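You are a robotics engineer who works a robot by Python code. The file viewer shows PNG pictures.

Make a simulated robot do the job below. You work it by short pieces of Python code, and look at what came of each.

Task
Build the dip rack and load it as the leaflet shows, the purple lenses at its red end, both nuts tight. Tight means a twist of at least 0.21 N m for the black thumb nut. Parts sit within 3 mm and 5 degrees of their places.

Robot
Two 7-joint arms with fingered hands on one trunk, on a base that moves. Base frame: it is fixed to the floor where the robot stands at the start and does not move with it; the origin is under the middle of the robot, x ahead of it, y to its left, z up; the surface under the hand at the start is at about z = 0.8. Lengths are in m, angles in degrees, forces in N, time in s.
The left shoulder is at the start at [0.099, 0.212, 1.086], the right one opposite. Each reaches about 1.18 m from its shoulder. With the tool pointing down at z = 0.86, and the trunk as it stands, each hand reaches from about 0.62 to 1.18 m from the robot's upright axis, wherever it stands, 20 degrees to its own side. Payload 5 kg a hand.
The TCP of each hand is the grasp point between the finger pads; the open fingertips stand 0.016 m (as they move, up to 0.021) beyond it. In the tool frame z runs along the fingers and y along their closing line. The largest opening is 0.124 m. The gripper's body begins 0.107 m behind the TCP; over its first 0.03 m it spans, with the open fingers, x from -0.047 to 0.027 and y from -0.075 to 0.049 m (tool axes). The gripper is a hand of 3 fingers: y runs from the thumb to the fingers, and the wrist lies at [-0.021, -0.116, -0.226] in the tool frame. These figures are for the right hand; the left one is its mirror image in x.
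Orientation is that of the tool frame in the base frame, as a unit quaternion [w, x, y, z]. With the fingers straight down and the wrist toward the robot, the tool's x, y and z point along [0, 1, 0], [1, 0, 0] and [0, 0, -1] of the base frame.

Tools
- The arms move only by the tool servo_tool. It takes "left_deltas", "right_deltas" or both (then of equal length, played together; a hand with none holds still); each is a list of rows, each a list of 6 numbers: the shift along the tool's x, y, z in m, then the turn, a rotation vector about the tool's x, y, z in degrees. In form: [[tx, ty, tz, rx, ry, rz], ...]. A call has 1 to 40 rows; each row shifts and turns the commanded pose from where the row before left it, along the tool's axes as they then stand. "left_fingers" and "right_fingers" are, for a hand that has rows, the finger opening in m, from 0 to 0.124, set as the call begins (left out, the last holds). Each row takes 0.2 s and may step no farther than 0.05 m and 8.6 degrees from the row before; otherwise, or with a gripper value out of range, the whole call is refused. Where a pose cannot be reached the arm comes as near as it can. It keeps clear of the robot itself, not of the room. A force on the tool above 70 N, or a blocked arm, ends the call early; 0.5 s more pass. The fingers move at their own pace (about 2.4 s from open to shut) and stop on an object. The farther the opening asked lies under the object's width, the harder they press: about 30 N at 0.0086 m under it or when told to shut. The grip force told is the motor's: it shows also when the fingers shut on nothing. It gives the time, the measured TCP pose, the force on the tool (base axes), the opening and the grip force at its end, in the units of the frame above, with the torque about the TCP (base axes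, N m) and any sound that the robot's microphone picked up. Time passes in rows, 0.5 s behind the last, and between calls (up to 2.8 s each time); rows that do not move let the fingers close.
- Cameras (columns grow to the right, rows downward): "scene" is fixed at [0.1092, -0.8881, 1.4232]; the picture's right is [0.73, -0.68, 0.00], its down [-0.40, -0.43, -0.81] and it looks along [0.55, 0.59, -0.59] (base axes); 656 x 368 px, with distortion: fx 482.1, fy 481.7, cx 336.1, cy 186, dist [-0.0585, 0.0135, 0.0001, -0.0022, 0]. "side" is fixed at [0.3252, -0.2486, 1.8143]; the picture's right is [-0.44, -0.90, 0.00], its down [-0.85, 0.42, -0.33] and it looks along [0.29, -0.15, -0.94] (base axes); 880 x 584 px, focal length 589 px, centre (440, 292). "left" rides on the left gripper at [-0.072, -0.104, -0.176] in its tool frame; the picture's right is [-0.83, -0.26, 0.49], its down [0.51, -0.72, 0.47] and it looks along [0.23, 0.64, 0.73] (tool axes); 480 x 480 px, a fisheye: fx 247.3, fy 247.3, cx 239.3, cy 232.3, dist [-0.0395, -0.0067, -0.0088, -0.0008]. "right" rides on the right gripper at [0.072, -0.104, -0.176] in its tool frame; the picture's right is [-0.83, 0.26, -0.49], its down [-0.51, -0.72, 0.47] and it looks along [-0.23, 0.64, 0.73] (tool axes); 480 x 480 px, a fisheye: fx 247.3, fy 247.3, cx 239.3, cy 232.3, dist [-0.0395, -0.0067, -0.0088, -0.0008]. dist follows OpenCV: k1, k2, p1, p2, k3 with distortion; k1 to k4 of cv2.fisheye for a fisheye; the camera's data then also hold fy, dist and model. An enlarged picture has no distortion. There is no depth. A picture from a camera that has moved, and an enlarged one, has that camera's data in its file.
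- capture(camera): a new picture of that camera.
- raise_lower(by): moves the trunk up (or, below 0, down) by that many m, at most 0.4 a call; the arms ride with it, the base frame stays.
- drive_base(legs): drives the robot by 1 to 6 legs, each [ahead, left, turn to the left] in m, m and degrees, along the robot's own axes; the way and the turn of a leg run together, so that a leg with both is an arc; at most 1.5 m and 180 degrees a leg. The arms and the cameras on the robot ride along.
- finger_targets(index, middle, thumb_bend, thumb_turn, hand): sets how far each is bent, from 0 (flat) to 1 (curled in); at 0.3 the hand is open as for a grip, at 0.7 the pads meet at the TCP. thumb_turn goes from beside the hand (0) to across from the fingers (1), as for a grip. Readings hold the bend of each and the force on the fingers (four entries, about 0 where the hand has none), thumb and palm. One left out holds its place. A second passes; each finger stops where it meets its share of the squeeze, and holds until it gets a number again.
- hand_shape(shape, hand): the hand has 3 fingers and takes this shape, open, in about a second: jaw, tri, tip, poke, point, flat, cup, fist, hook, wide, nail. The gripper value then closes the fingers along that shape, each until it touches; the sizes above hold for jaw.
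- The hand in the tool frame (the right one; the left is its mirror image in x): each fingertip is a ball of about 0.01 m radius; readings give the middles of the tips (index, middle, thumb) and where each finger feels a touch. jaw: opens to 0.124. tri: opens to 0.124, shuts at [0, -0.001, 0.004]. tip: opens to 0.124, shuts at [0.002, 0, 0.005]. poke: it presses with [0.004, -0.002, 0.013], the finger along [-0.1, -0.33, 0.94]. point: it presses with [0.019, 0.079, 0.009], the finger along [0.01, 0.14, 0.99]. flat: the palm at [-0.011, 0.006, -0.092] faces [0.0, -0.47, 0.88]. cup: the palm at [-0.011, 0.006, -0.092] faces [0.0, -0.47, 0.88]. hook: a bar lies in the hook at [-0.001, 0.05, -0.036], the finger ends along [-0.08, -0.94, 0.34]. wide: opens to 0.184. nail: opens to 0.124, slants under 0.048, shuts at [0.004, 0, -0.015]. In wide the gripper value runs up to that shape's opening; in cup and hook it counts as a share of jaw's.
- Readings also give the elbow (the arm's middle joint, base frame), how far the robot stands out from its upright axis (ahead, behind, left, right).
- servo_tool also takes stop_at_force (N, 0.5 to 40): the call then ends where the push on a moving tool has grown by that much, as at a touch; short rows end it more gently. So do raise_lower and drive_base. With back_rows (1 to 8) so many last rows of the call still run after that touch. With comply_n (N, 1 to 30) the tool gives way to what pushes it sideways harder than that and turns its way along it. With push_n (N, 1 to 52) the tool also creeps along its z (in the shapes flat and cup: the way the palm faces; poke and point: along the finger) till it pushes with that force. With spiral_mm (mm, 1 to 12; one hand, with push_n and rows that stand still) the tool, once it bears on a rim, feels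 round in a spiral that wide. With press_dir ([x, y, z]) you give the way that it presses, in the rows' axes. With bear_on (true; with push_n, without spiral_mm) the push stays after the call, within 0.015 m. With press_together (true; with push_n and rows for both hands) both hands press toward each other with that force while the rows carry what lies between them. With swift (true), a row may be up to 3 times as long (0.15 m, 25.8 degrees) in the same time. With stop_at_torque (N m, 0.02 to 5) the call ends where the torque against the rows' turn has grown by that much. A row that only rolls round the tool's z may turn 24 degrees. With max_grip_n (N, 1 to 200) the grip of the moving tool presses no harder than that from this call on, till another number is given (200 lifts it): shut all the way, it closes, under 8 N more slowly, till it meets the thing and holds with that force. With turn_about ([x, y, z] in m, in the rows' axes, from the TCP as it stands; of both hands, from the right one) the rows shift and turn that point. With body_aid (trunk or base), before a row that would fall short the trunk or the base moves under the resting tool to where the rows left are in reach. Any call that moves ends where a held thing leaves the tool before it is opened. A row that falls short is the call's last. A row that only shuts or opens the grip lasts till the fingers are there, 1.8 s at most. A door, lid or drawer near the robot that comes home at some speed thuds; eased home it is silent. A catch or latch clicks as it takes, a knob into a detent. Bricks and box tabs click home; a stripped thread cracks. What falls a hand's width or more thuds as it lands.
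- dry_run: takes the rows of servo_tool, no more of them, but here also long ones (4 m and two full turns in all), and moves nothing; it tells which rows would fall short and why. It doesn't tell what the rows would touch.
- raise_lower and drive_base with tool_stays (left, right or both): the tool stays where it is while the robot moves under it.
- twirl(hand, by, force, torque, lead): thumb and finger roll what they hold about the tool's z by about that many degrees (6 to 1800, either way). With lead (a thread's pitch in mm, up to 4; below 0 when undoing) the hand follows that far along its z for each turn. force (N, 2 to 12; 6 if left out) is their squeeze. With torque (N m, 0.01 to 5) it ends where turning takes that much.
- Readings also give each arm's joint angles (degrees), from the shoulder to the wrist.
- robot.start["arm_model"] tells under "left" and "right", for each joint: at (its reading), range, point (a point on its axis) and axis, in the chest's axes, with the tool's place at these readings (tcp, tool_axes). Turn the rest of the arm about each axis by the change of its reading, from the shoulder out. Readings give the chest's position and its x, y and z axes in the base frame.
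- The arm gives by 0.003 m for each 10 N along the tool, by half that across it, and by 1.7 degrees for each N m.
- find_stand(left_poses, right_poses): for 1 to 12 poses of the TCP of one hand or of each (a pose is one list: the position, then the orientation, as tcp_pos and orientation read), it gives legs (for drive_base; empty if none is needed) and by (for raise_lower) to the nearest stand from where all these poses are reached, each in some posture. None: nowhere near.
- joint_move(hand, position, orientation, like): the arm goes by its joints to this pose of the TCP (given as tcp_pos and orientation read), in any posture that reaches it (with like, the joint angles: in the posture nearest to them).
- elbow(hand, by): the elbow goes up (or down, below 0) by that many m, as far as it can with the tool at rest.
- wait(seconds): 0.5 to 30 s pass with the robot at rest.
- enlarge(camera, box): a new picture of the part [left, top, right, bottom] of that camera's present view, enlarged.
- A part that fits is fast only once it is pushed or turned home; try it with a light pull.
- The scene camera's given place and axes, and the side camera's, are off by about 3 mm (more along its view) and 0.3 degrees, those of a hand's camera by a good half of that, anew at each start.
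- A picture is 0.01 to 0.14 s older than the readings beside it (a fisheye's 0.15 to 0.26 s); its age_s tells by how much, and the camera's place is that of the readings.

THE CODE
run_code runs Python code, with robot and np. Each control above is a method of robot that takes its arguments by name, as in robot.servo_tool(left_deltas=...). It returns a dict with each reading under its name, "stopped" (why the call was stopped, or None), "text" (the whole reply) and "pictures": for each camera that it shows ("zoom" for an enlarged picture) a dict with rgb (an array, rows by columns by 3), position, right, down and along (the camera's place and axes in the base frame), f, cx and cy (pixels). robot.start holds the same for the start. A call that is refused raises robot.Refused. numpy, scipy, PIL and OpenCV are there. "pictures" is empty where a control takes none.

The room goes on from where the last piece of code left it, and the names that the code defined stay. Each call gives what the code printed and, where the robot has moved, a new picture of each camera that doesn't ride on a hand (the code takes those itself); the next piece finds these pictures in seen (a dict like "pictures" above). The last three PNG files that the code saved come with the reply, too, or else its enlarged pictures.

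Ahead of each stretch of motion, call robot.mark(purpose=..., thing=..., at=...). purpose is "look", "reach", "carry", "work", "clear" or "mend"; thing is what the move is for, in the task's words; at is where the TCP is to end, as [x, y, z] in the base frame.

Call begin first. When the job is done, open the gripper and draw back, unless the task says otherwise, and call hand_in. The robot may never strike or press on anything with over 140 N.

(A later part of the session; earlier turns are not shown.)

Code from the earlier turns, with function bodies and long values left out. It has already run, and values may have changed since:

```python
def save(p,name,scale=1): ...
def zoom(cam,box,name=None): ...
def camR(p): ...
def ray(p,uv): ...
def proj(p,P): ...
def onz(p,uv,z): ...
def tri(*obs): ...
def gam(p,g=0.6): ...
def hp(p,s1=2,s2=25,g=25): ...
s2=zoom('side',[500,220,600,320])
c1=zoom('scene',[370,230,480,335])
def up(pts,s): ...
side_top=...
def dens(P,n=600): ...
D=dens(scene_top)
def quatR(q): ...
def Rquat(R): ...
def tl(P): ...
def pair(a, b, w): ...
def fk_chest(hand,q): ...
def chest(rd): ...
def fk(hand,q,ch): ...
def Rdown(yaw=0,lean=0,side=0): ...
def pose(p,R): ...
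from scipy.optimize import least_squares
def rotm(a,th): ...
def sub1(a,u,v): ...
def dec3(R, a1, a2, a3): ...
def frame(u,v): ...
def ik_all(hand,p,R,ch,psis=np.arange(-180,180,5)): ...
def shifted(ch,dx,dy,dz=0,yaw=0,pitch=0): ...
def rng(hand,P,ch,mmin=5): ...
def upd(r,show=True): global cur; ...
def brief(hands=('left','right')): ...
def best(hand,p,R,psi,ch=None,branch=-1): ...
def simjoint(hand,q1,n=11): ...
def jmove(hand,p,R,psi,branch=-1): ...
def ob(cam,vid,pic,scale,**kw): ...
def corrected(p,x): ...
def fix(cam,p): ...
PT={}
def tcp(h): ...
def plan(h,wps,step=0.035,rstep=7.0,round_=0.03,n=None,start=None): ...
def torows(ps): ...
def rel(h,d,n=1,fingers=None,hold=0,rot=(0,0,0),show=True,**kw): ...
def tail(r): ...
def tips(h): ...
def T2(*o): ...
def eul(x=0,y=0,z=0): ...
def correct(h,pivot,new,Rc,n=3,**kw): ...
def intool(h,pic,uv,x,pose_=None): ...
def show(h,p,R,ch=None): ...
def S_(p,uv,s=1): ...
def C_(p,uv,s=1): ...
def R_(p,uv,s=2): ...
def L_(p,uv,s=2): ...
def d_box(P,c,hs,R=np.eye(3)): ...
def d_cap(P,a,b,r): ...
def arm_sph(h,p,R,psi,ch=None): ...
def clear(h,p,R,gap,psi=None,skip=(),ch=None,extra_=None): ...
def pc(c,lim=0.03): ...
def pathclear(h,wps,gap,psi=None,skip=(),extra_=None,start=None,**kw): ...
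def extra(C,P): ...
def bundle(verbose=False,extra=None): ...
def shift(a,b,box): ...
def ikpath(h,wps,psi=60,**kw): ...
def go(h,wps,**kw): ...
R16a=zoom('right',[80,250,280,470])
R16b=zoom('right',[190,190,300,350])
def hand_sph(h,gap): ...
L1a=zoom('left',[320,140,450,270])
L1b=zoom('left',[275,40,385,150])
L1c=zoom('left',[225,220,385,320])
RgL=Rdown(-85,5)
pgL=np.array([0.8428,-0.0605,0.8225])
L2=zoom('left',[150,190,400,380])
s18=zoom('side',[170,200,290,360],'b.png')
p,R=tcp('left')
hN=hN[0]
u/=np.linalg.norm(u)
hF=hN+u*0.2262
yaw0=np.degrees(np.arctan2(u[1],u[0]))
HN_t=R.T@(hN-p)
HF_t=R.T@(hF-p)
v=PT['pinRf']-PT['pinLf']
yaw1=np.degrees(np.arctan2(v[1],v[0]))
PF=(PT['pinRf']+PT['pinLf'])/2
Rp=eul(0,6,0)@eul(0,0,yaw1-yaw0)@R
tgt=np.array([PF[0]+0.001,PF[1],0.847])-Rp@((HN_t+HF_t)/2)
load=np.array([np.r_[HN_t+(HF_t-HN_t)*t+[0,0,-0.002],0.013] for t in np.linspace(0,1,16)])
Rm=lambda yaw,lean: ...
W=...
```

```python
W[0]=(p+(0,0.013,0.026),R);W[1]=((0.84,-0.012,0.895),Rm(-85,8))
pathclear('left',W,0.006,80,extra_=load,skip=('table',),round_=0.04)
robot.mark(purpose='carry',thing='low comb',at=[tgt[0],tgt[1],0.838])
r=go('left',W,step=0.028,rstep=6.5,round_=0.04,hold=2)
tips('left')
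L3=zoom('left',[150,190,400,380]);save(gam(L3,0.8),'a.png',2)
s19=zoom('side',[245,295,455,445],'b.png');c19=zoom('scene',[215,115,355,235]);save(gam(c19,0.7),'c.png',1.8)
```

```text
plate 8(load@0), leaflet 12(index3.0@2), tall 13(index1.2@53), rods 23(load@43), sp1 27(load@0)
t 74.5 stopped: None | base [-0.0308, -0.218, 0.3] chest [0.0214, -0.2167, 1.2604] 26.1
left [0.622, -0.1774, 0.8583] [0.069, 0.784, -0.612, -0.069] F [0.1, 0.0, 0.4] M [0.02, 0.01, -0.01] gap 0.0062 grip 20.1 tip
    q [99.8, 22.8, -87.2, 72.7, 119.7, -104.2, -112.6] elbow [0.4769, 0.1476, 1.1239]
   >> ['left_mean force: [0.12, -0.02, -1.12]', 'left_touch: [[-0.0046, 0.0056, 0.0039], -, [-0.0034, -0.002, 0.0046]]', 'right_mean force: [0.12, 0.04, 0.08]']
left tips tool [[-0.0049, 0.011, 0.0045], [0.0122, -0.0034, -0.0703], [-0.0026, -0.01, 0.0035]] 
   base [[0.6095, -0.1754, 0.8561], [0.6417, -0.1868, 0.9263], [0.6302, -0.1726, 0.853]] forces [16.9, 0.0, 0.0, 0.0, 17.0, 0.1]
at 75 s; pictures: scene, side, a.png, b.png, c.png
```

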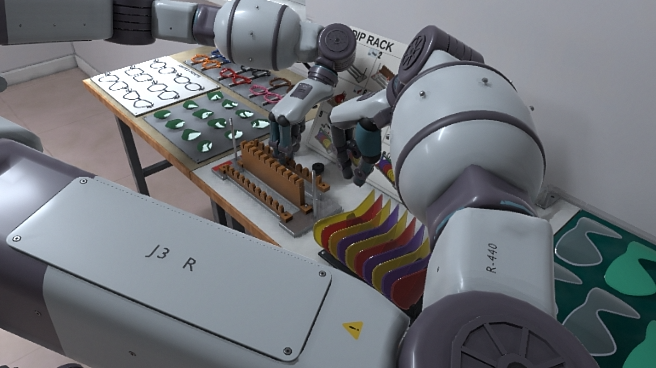

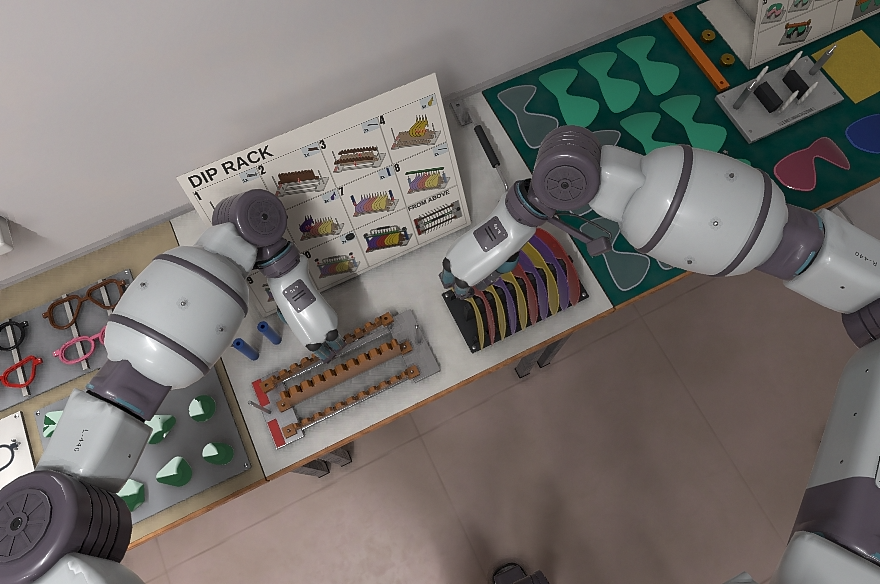

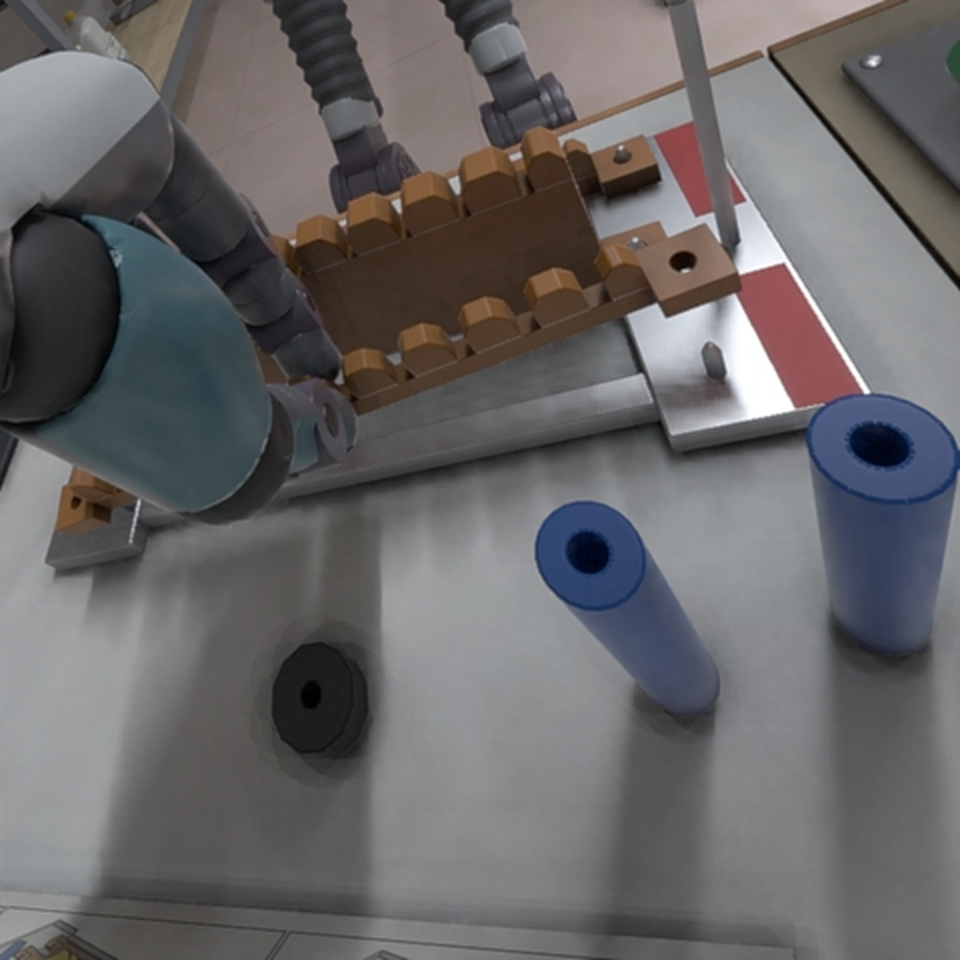

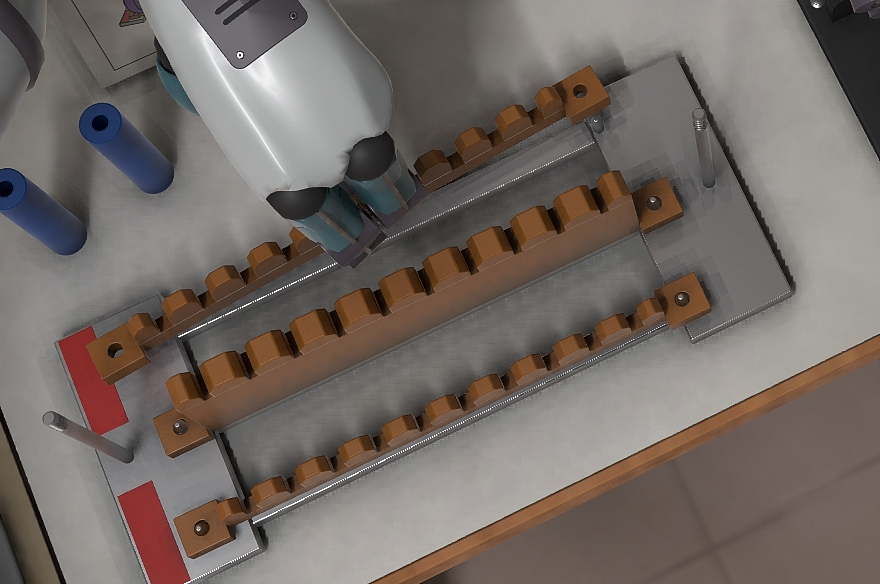

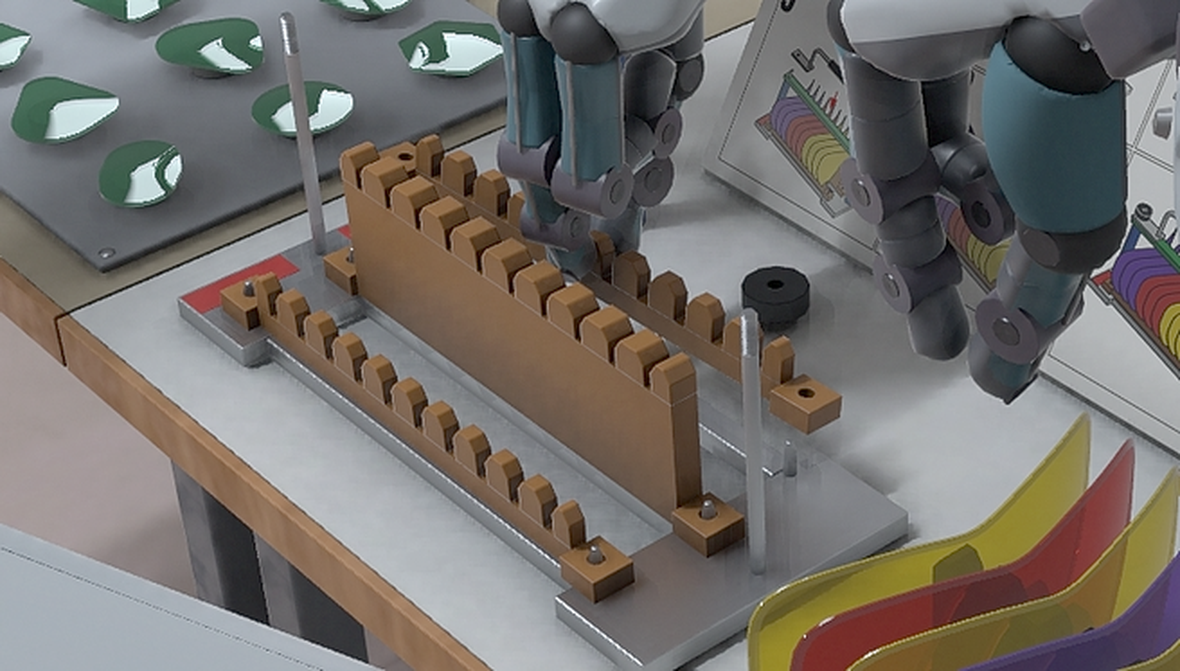

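```python
ob('left','L3',L3,2,sp1=(880,443),sp2=(588,552),nut1=(311,694),pinLf=(711,344),pinLn=(621,149),pinLm=(636,241))
hL=T2(S_(s19,(115,351)),C_(c19,(404,157),1.8),L_(L3,(683,262)));hR=T2(S_(s19,(580,92)),C_(c19,(806,393),1.8))
print(hL,hL[0]-PT['pinLf']);print(hR,hR[0]-PT['pinRf'],np.linalg.norm(hL[0]-hR[0]))
print((proj(fix('left',L3),[PT[k] for k in('sp1','sp2','nut1','pinLf','pinLn')])+.5)*2)
print('tooth',T2(S_(s19,(545,92)),C_(c19,(780,341),1.8)))
```

```text
(array([ 0.6075, -0.0647,  0.8518]), [np.float64(0.73), np.float64(0.55), np.float64(0.76)]) [-0.0116 -0.0005  0.027 ]
(array([ 0.6281, -0.2886,  0.8416]), [np.float64(0.04), np.float64(0.04)]) [0.0097 0.0019 0.0167] 0.22510368388898275
[[897.4236 452.873 ]
 [600.147  561.1604]
 [316.0672 702.7891]
 [719.5848 349.9687]
 [626.4289 151.2996]]
tooth (array([ 0.6295, -0.2739,  0.8569]), [np.float64(0.59), np.float64(0.59)])
at 75 s; pictures: none, as the robot has not moved
```

```python
mid=(hL[0]+hR[0])/2;PF=(PT['pinRf']+PT['pinLf'])/2
r=correct('left',mid,(PF[0]+0.0012,PF[1],0.839),eul(-2.6,0,-5.6),n=4,hold=2)
L4=zoom('left',[150,190,400,380]);save(gam(L4,0.8),'a.png',2)
s20=zoom('side',[245,295,455,445],'b.png');c20=zoom('scene',[215,115,355,235]);save(gam(c20,0.7),'c.png',1.8)
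```

```text
t 75.8 stopped: None | base [-0.0308, -0.2179, 0.3] chest [0.0215, -0.2165, 1.2604] 26.1
left [0.6245, -0.1787, 0.8493] [0.082, 0.753, -0.65, -0.061] F [-0.9, 0.3, -0.8] M [-0.02, -0.01, 0.0] gap 0.0062 grip 20.3 tip
    q [99.1, 21.4, -87.1, 70.9, 118.4, -106.7, -118.7] elbow [0.4777, 0.1377, 1.1158]
   >> ['left_mean force: [-0.34, -0.11, -0.26]', 'left_touch: [[-0.004, 0.0047, 0.0045], -, [-0.0036, -0.0018, 0.0042]]', 'right_mean force: [0.35, 0.1, 0.14]']
at 76 s; pictures: scene, side, a.png, b.png, c.png
```

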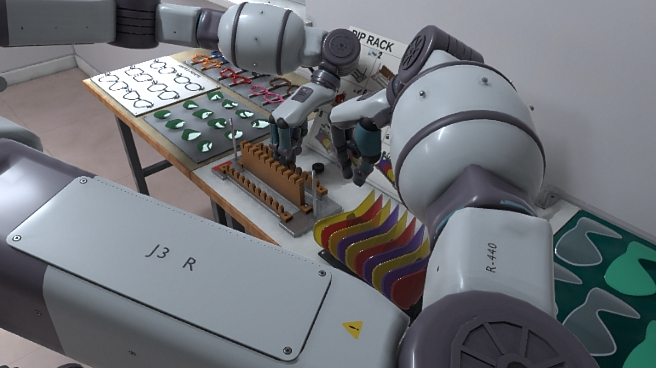

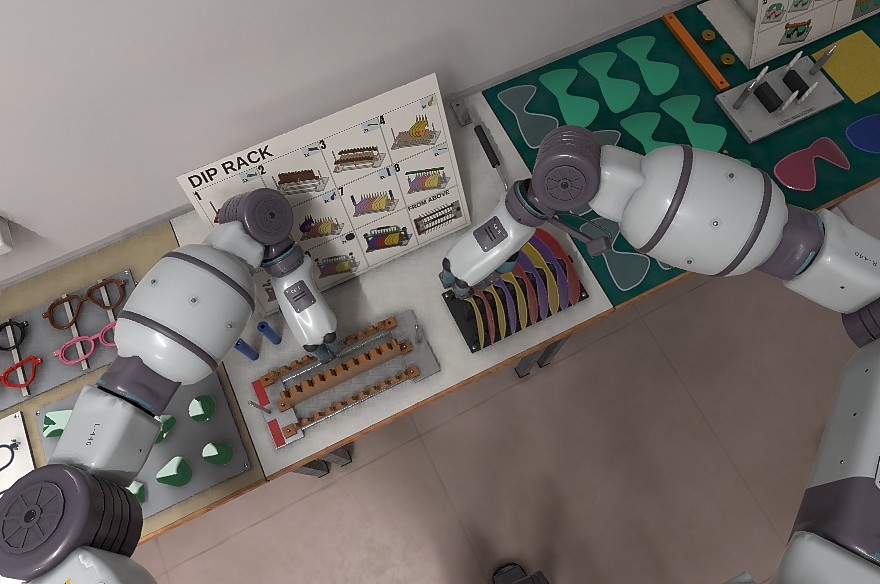

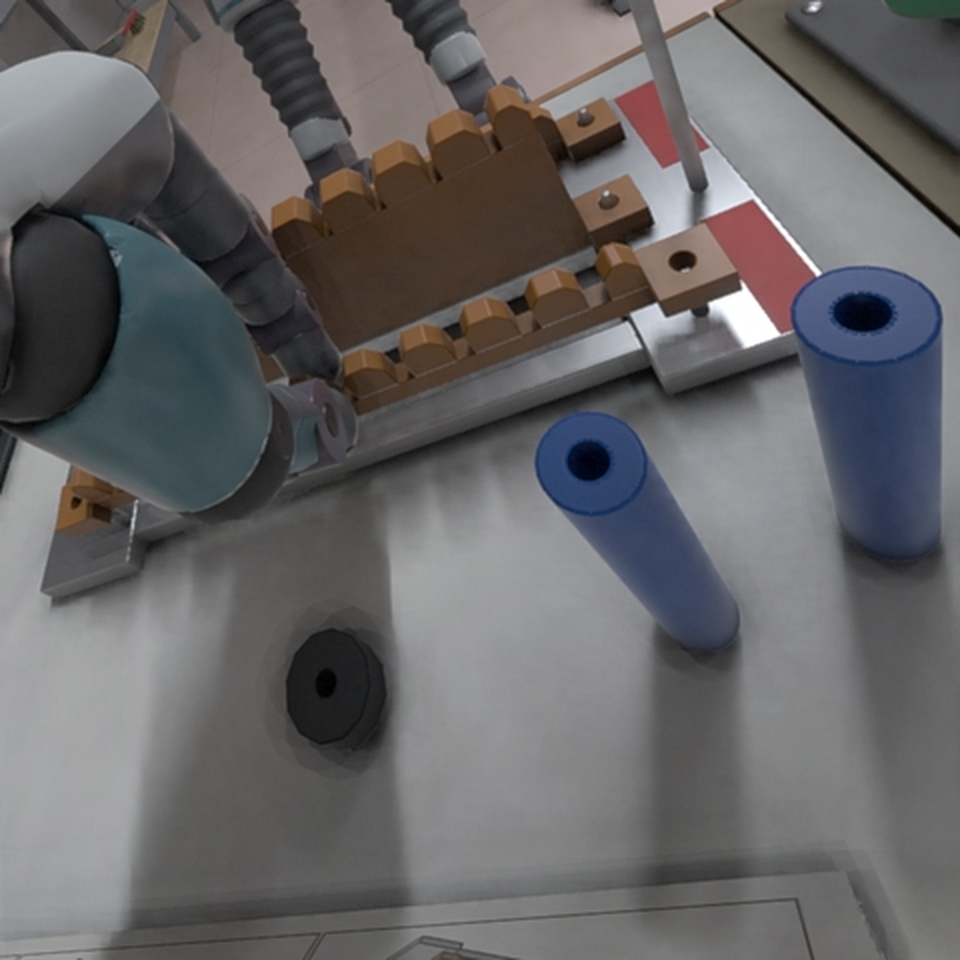

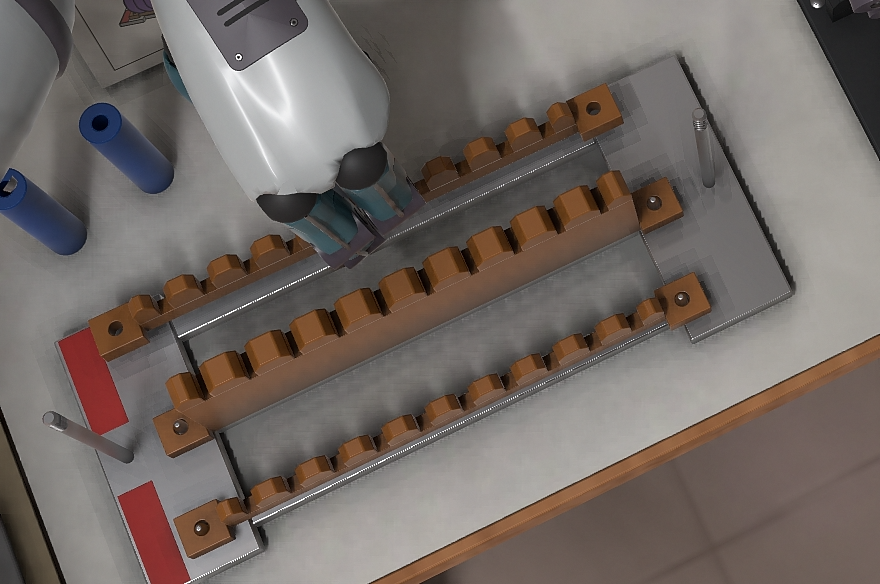

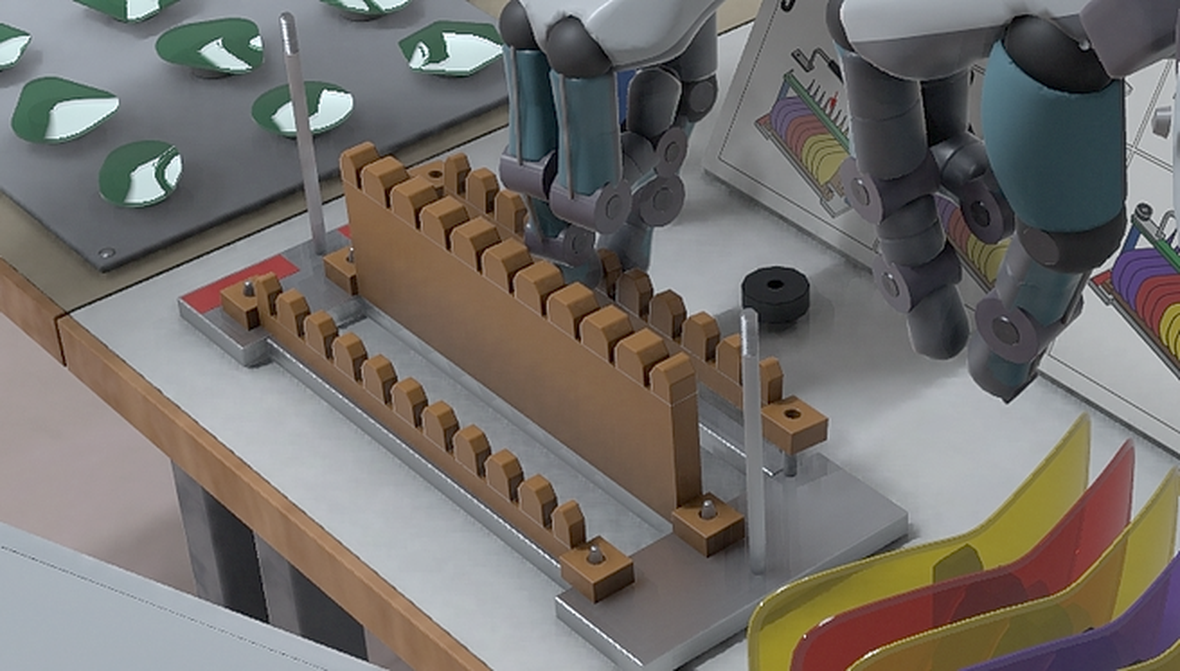

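```python
ob('left','L4',L4,2,sp1=(862,312),sp2=(589,460),nut1=(325,682),pinLn=(584,111),pinLm=(604,195))
hL=T2(S_(s20,(115,329)),C_(c20,(435,174),1.8));hR=T2(S_(s20,(593,109)),C_(c20,(793,413),1.8))
print(hL,hL[0]-PT['pinLf']);print(hR,hR[0]-PT['pinRf'])
print(pc(clear('left',tcp('left')[0]-[0,0,0.010],tcp('left')[1],0.006)))
```

```text
(array([ 0.6208, -0.0648,  0.838 ]), [np.float64(0.24), np.float64(0.24)]) [ 0.0017 -0.0006  0.0132]
(array([ 0.6196, -0.2907,  0.8378]), [np.float64(0.16), np.float64(0.16)]) [ 0.0012 -0.0003  0.0129]
tall 6(middle2.0), leaflet 17(palm4.0), table 23(thumb0.0)
at 76 s; pictures: none, as the robot has not moved
```

```python
p,R=tcp('left')
r=go('left',[(p+(0,0.0004,-0.004),R),(p+(-0.0008,0.0004,-0.013),R)],step=0.003,round_=0.001,stop_at_force=2.5)
tips('left')
s21=zoom('side',[245,295,455,445],'b.png');c21=zoom('scene',[215,115,355,235]);save(gam(c21,0.7),'c.png',1.8)
```

```text
t 77.4 stopped: None | base [-0.0309, -0.218, 0.3] chest [0.0212, -0.2165, 1.2604] 26.1
left [0.6237, -0.1781, 0.8385] [0.082, 0.752, -0.651, -0.062] F [-1.7, -0.2, -0.3] M [0.04, 0.02, 0.01] gap 0.0062 grip 19.9 tip
    q [98.4, 21.1, -87.2, 70.2, 117.6, -106.5, -119.5] elbow [0.4752, 0.1332, 1.1143]
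   >> ['left_touch: [[-0.0036, 0.0048, 0.0038], -, [-0.0037, -0.0023, 0.0032]]']
left tips tool [[-0.0049, 0.011, 0.0045], [0.0122, -0.0034, -0.0703], [-0.0023, -0.0102, 0.0034]] 
   base [[0.6114, -0.175, 0.8363], [0.6428, -0.1867, 0.9068], [0.6326, -0.1746, 0.8331]] forces [18.1, 0.0, 0.0, 0.0, 16.3, 0.0]
at 77 s; pictures: scene, side, b.png, c.png
```

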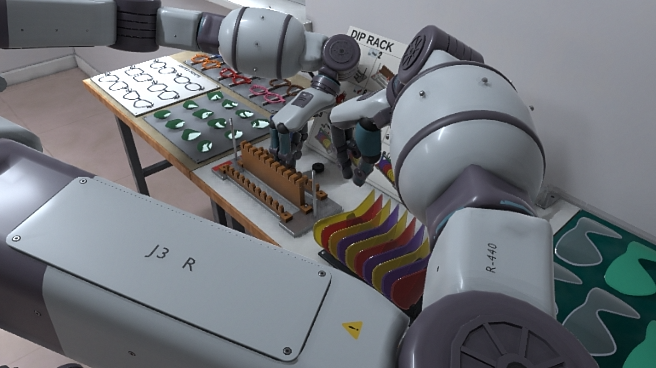

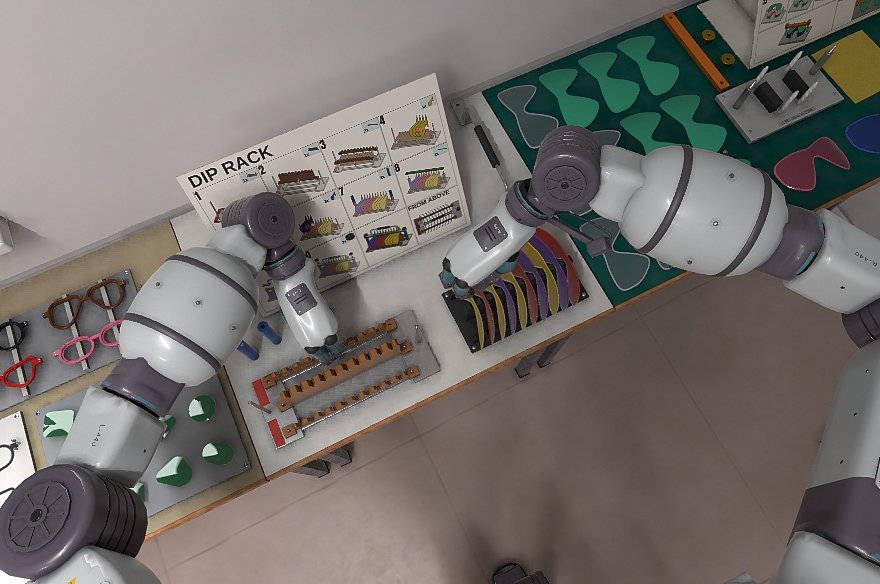

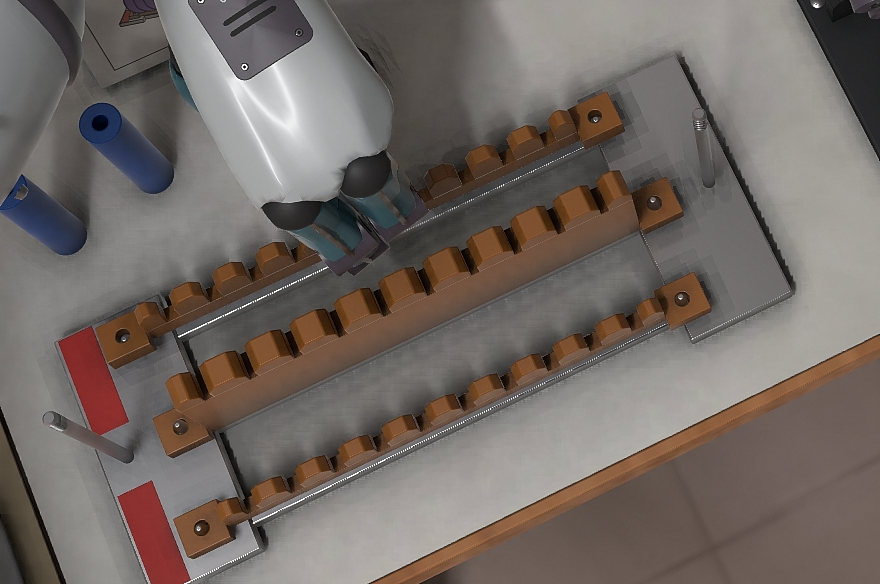

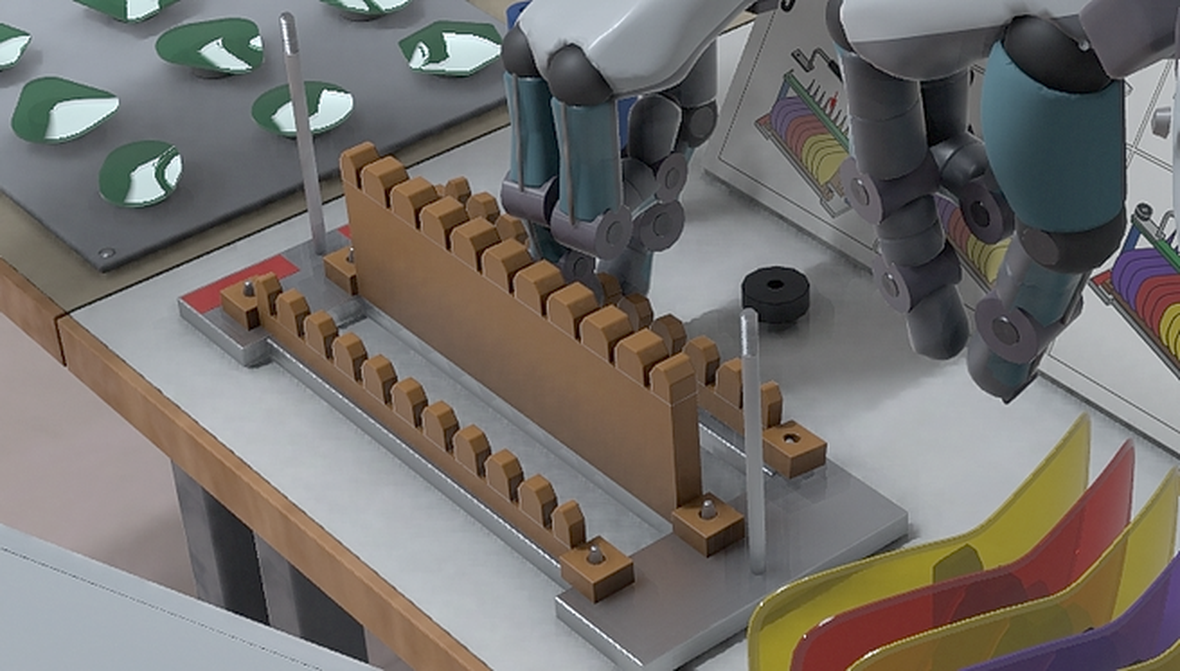

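```python
robot.mark(purpose='clear',thing='low comb',at=[0.72,0.05,0.97])
r=rel('left',(0.0005,0,0),fingers=0.015,hold=2)
tips('left')
p,R=tcp('left')
W=[(p+(0.006,0,0.05),R),((0.635,-0.13,0.96),Rdown(-150,6)),((0.67,-0.02,0.98),Rdown(-112,5)),((0.715,0.05,0.97),Rdown(-95,5))]
pathclear('left',W,0.016,90,round_=0.04);print(ikpath('left',W,100))
c22=zoom('scene',[215,115,355,235]);save(gam(c22,0.7),'c.png',1.8)
```

```text
t 79.0 stopped: None | base [-0.0308, -0.218, 0.3] chest [0.0214, -0.2165, 1.2604] 26.1
left [0.6242, -0.1779, 0.8382] [0.082, 0.753, -0.65, -0.061] F [-0.3, 0.0, -0.3] M [-0.03, -0.01, -0.01] gap 0.0129 grip 0.0 tip
    q [98.4, 21.2, -87.2, 70.1, 117.6, -106.4, -119.5] elbow [0.4752, 0.1332, 1.1143]
   >> ['left_mean force: [0.14, 0.43, 0.23]', 'right_mean force: [0.12, -0.37, 0.14]']
left tips tool [[-0.0052, 0.0172, 0.005], [0.0122, -0.0034, -0.0703], [-0.0037, -0.0138, 0.0022]] 
   base [[0.6058, -0.1754, 0.8367], [0.6432, -0.1864, 0.9065], [0.6366, -0.1724, 0.8332]] forces [0.1, 0.0, 0.0, 0.0, 0.0, 0.1]
tall 5(middle2.0@0), leaflet 16(palm4.0@0), table 20(thumb0.0@0)
15.170494545676561
at 79 s; pictures: scene, side, c.png
```

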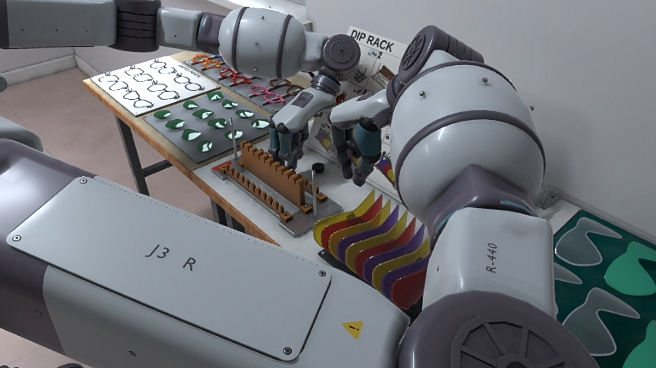

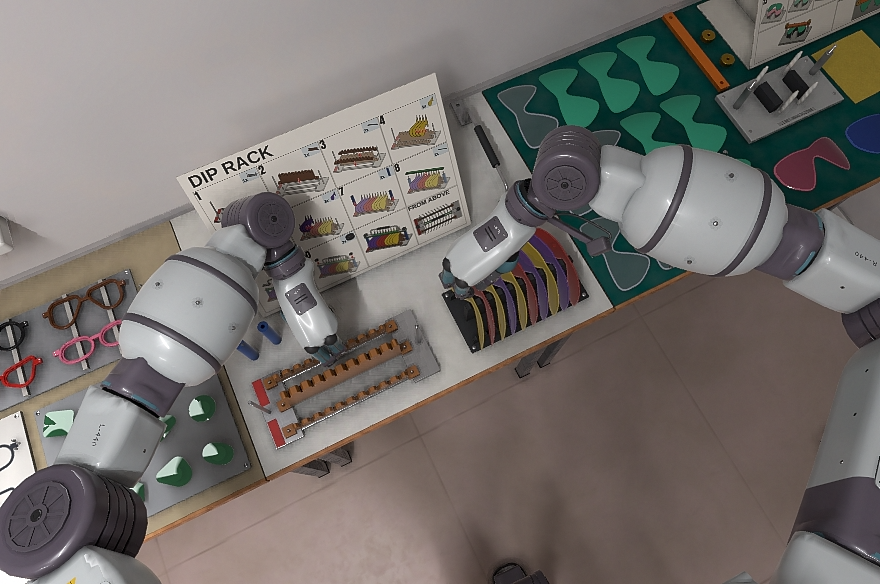

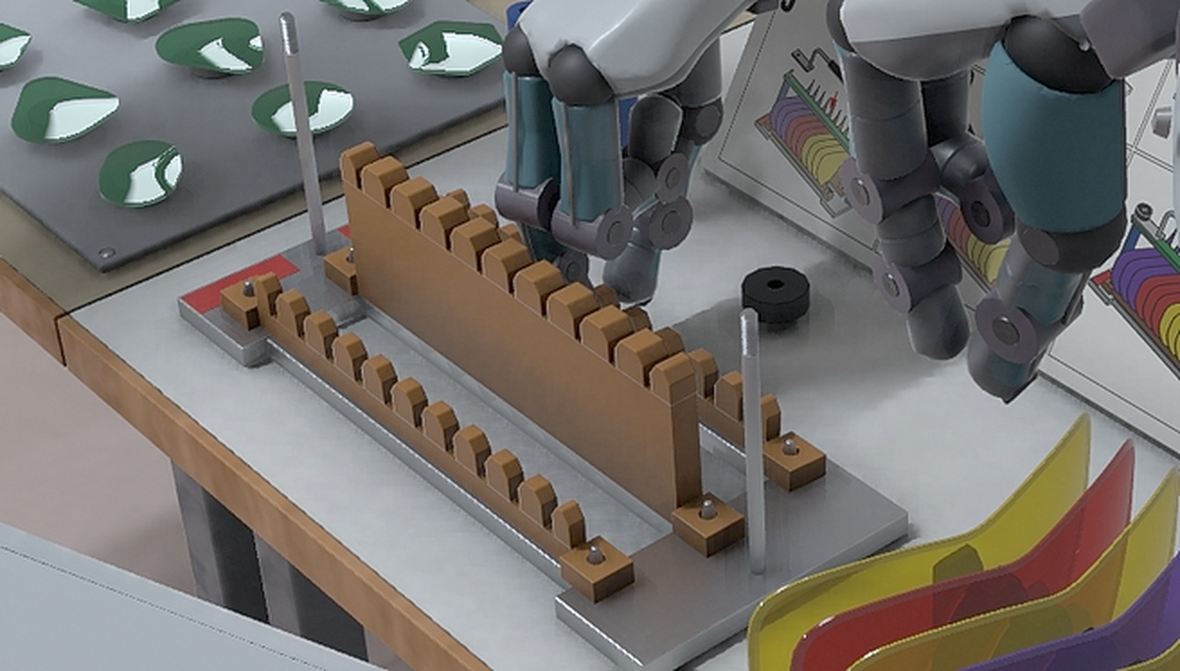

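```python
W=[(p+(0.0005,0,0.025),R)]+W
W[1]=(p+(0.004,0,0.06),R)
r=go('left',W,step=0.035,round_=0.03,hold=2)
L5=robot.capture(camera='left')['pictures']['left'];save(gam(L5,0.8),'a.png',2)
s23=zoom('side',[245,295,455,445],'b.png')
L5a=zoom('left',[240,50,360,170]);save(gam(L5a,0.7),'c.png',2)
```

```text
t 82.6 stopped: None | base [-0.0308, -0.218, 0.3] chest [0.0215, -0.2156, 1.2583] 26.2
left [0.7159, 0.0496, 0.9687] [0.046, 0.998, -0.044, -0.003] F [-0.5, -0.4, -0.3] M [0.03, 0.01, -0.01] gap 0.0166 grip 0.0 tip
    q [105.7, 53.9, -82.3, 82.8, 124.1, -73.4, -73.2] elbow [0.3424, 0.3609, 1.195]
   >> ['left_mean force: [0.26, -0.08, 0.07]', 'right_mean force: [0.03, -0.06, -0.03]']
at 83 s; pictures: scene, side, a.png, b.png, c.png
```

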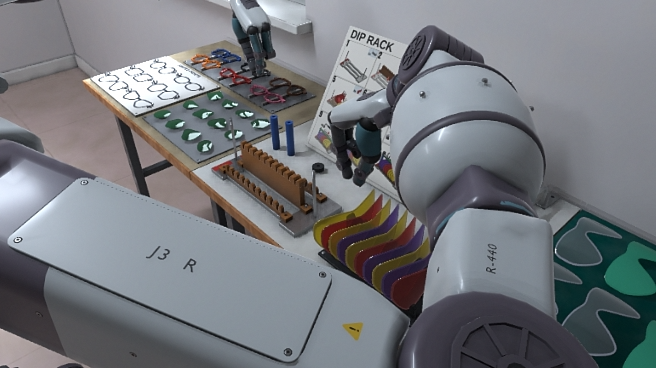

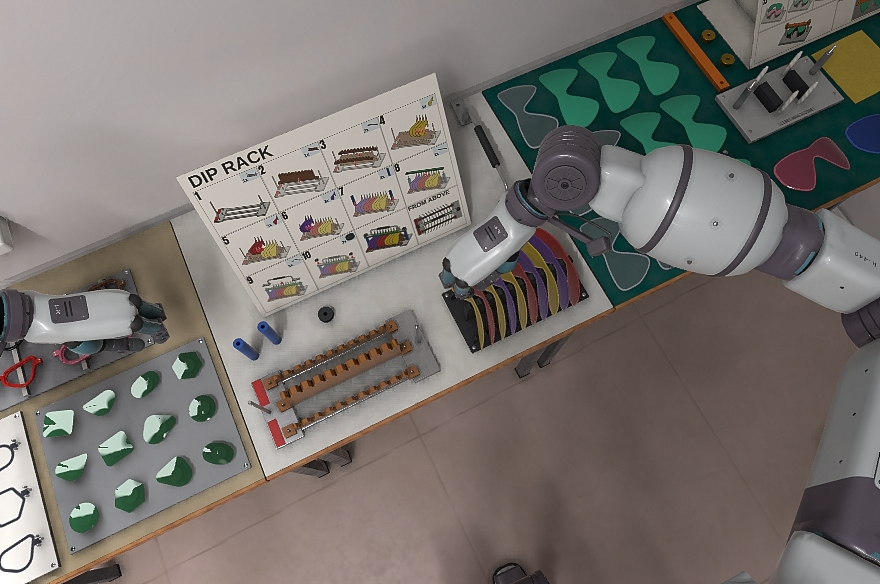

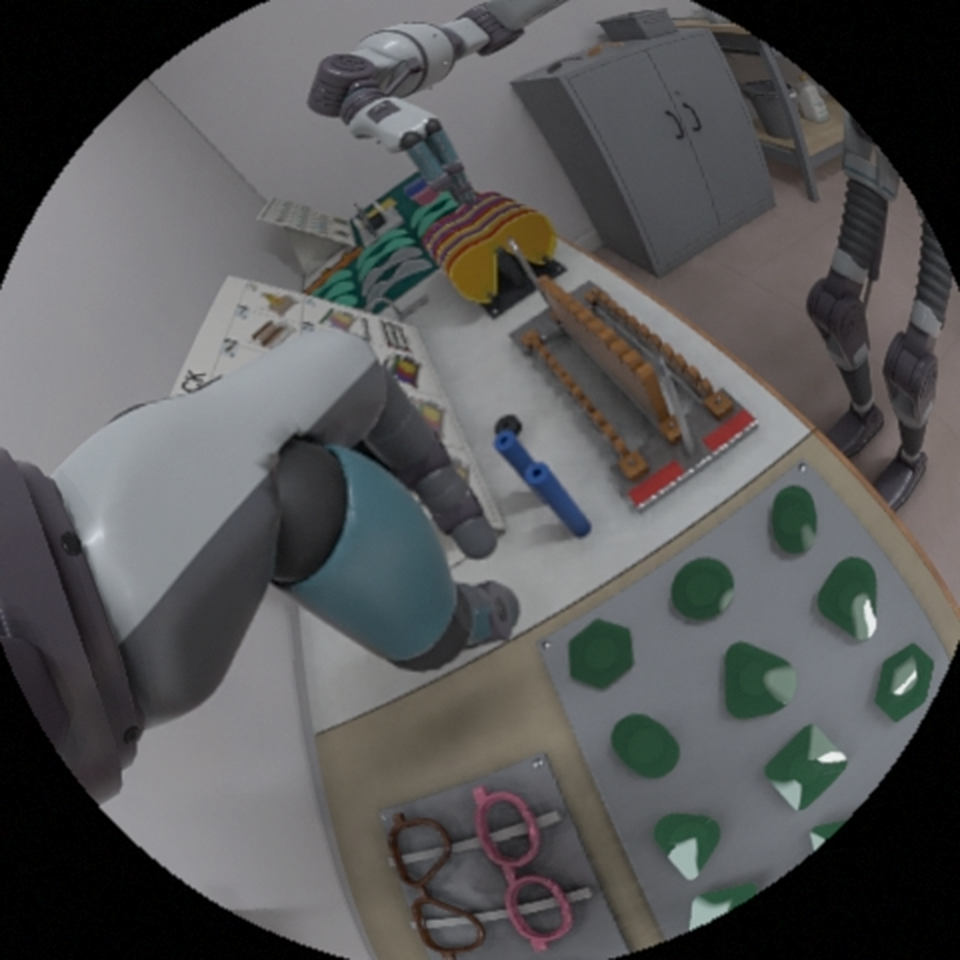

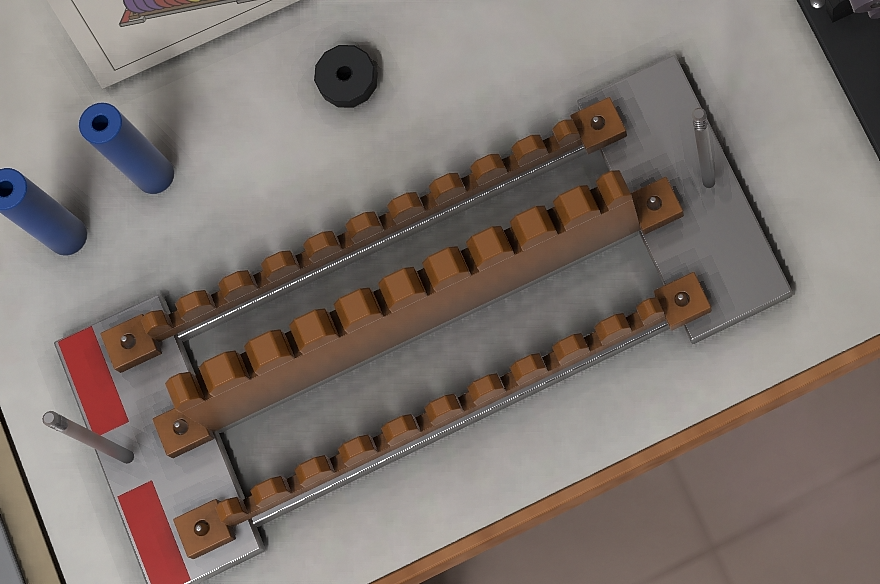

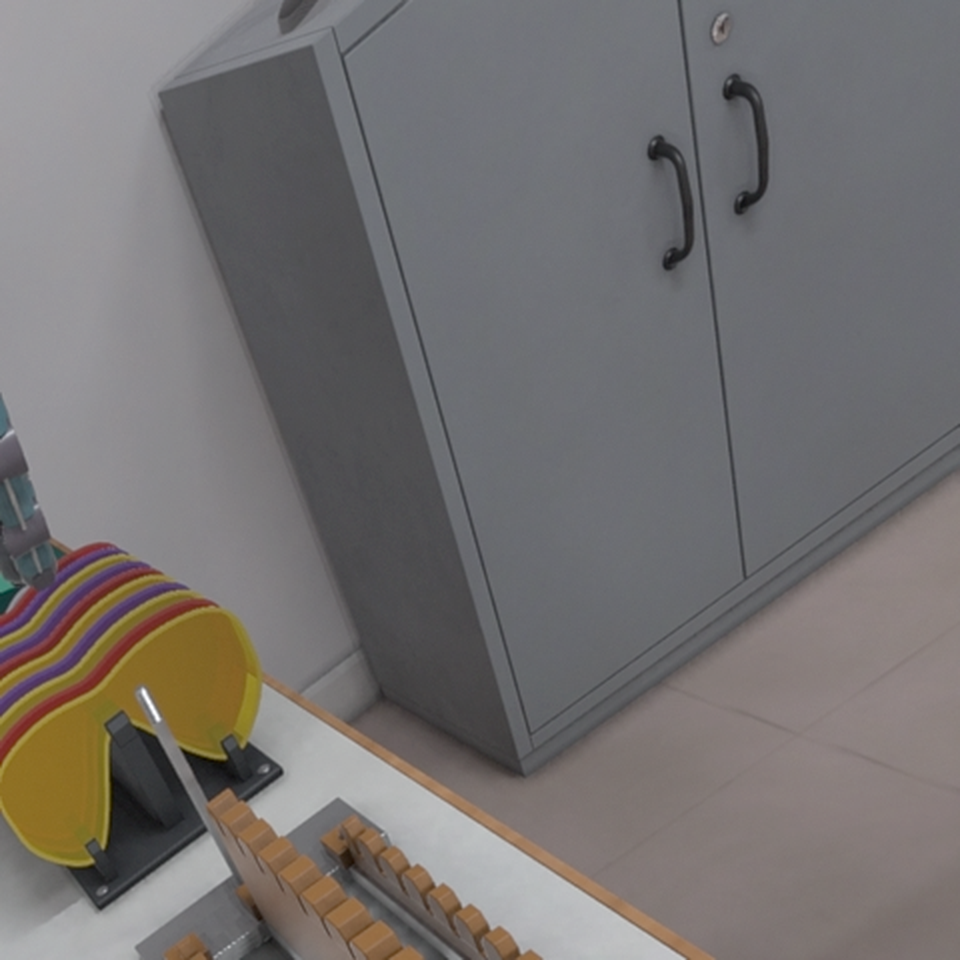

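```python
ob('left','L5',L5a,2,rodR=(142,690),scLn=(264,769),scLf=(102,891))
bundle(False,extra)
fs2,fc1=fix('side',s2),fix('scene',c1)
rs=[ray(fc1,q) for q in D];E=[]
for q in side_top[:-1]:
    o,d=ray(fs2,q);e=np.array([np.dot(o2-o,np.cross(d,d2))/np.linalg.norm(np.cross(d,d2)) for o2,d2 in rs]);idx=np.where(np.diff(np.sign(e))!=0)[0]
    if len(idx): E.append(tri((fs2,q),(fc1,D[idx[0]]))[0])
E=np.array(E);print(E)
f=least_squares(lambda a:np.hypot(E[:,0]-a[0],E[:,1]-a[1]-a[2])-a[2],[0.575,-0.61,0.135]);print(f.x,f.fun.round(4))
HC=np.mean([PT[k] for k in('scLf','scLn','scRf','scRn')],0);print('holder centre',HC)
print('rack slots',[onz(fix('side',s23),uv,0.8695) for uv in((204,401),(247,381),(291,360),(336,339),(380,318),(424,297),(468,276),(512,255),(556,234),(600,213))])
save(gam(L1b,0.7),'a.png',3)
```

```text
side [ 0.2  2.1 -5.1] [ 0.08 -0.28 -0.12]
scene [ 2.5  1.8 -1.1] [-0.25 -0.18  0.05]
left [-0.7 -1.9  1.3] [ 0.01 -0.08 -0.09]
right [ 1.2 -0.8 -3.2] [ 0.04 -0.04 -0.13]
L0 [-0.1  0.1  0.1] [ 0.02 -0.    0.04]; L1 [-0.3 -0.3  0.4] [-0.01 -0.05 -0.05]; L3 [0.1 0.3 0.1] [-0.02  0.01  0.  ]; L4 [ 0.2 -0.2 -0.6] [-0.    0.01 -0.01]; L5 [ 0.  -0.1 -0. ] [ 0.02  0.01 -0.  ]; R0 [0.1 0.3 0. ] [-0.06  0.01 -0.01]; R1 [ 0.5 -0.1 -0.1] [0.08 0.02 0.02]; R11 [0.2 0.  0.5] [ 0.01  0.01 -0.03]; R16 [ 0.  -0.5 -0.1] [ 0.07 -0.    0.01]; R2 [ 0.5 -2.6  0.4] [-0.18 -0.08 -0.06]; R3 [-0.4  0.3 -0.3] [-0.02 -0.05 -0.02]; R4 [ 0.9 -0.4 -2.8] [ 0.24  0.16 -0.02]; R5 [-0.2 -2.2  0.1] [-0.33  0.05  0.3 ]; R6 [-0.   0.1  0. ] [-0.01 -0.   -0.01]; R7 [-0.6 -0.2  1.1] [0.34 0.18 0.09]; R8 [ 0.1 -0.2 -0.1] [0.01 0.01 0.02]
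big [('scene', None, 'rodL', array([ 1.1, -2.9])), ('left', 'L0', 'cRfo', array([3.6, 1.6])), ('left', 'L1', 'hdN', array([-3.1,  1.3])), ('right', 'R16', 'cRno', array([ 1.4, -3.2]))] rms 0.6828398569725337
[[ 0.6497 -0.5883  0.8829]
 [ 0.6459 -0.5911  0.889 ]
 [ 0.6399 -0.594   0.8934]
 [ 0.6299 -0.598   0.8974]
 [ 0.6189 -0.6018  0.8992]
 [ 0.6083 -0.6048  0.8989]
 [ 0.5963 -0.6075  0.8965]
 [ 0.585  -0.6094  0.8932]
 [ 0.5743 -0.61    0.8914]
 [ 0.5669 -0.6099  0.8922]
 [ 0.5567 -0.609   0.8955]
 [ 0.5447 -0.6069  0.8986]
 [ 0.5322 -0.6035  0.9   ]
 [ 0.5201 -0.5989  0.8987]
 [ 0.5099 -0.5938  0.8951]
 [ 0.5021 -0.5894  0.8871]
 [ 0.4995 -0.5878  0.8739]]
[ 0.5746 -0.6097  0.1412] [ 0.0002  0.0006  0.0003 -0.0003 -0.0007 -0.0008 -0.0005  0.      0.0003  0.0004  0.0005  0.0003  0.0002  0.0001 -0.0002 -0.0002 -0.0002]
holder centre [ 0.5753 -0.5198  0.807 ]
rack slots [array([ 0.5662, -0.0933,  0.8695]), array([ 0.566 , -0.1123,  0.8695]), array([ 0.566 , -0.1319,  0.8695]), array([ 0.5659, -0.152 ,  0.8695]), array([ 0.566 , -0.1719,  0.8695]), array([ 0.566 , -0.1919,  0.8695]), array([ 0.5661, -0.212 ,  0.8695]), array([ 0.5661, -0.2322,  0.8695]), array([ 0.5662, -0.2526,  0.8695]), array([ 0.5662, -0.2731,  0.8695])]
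at 83 s; pictures: a.png
```

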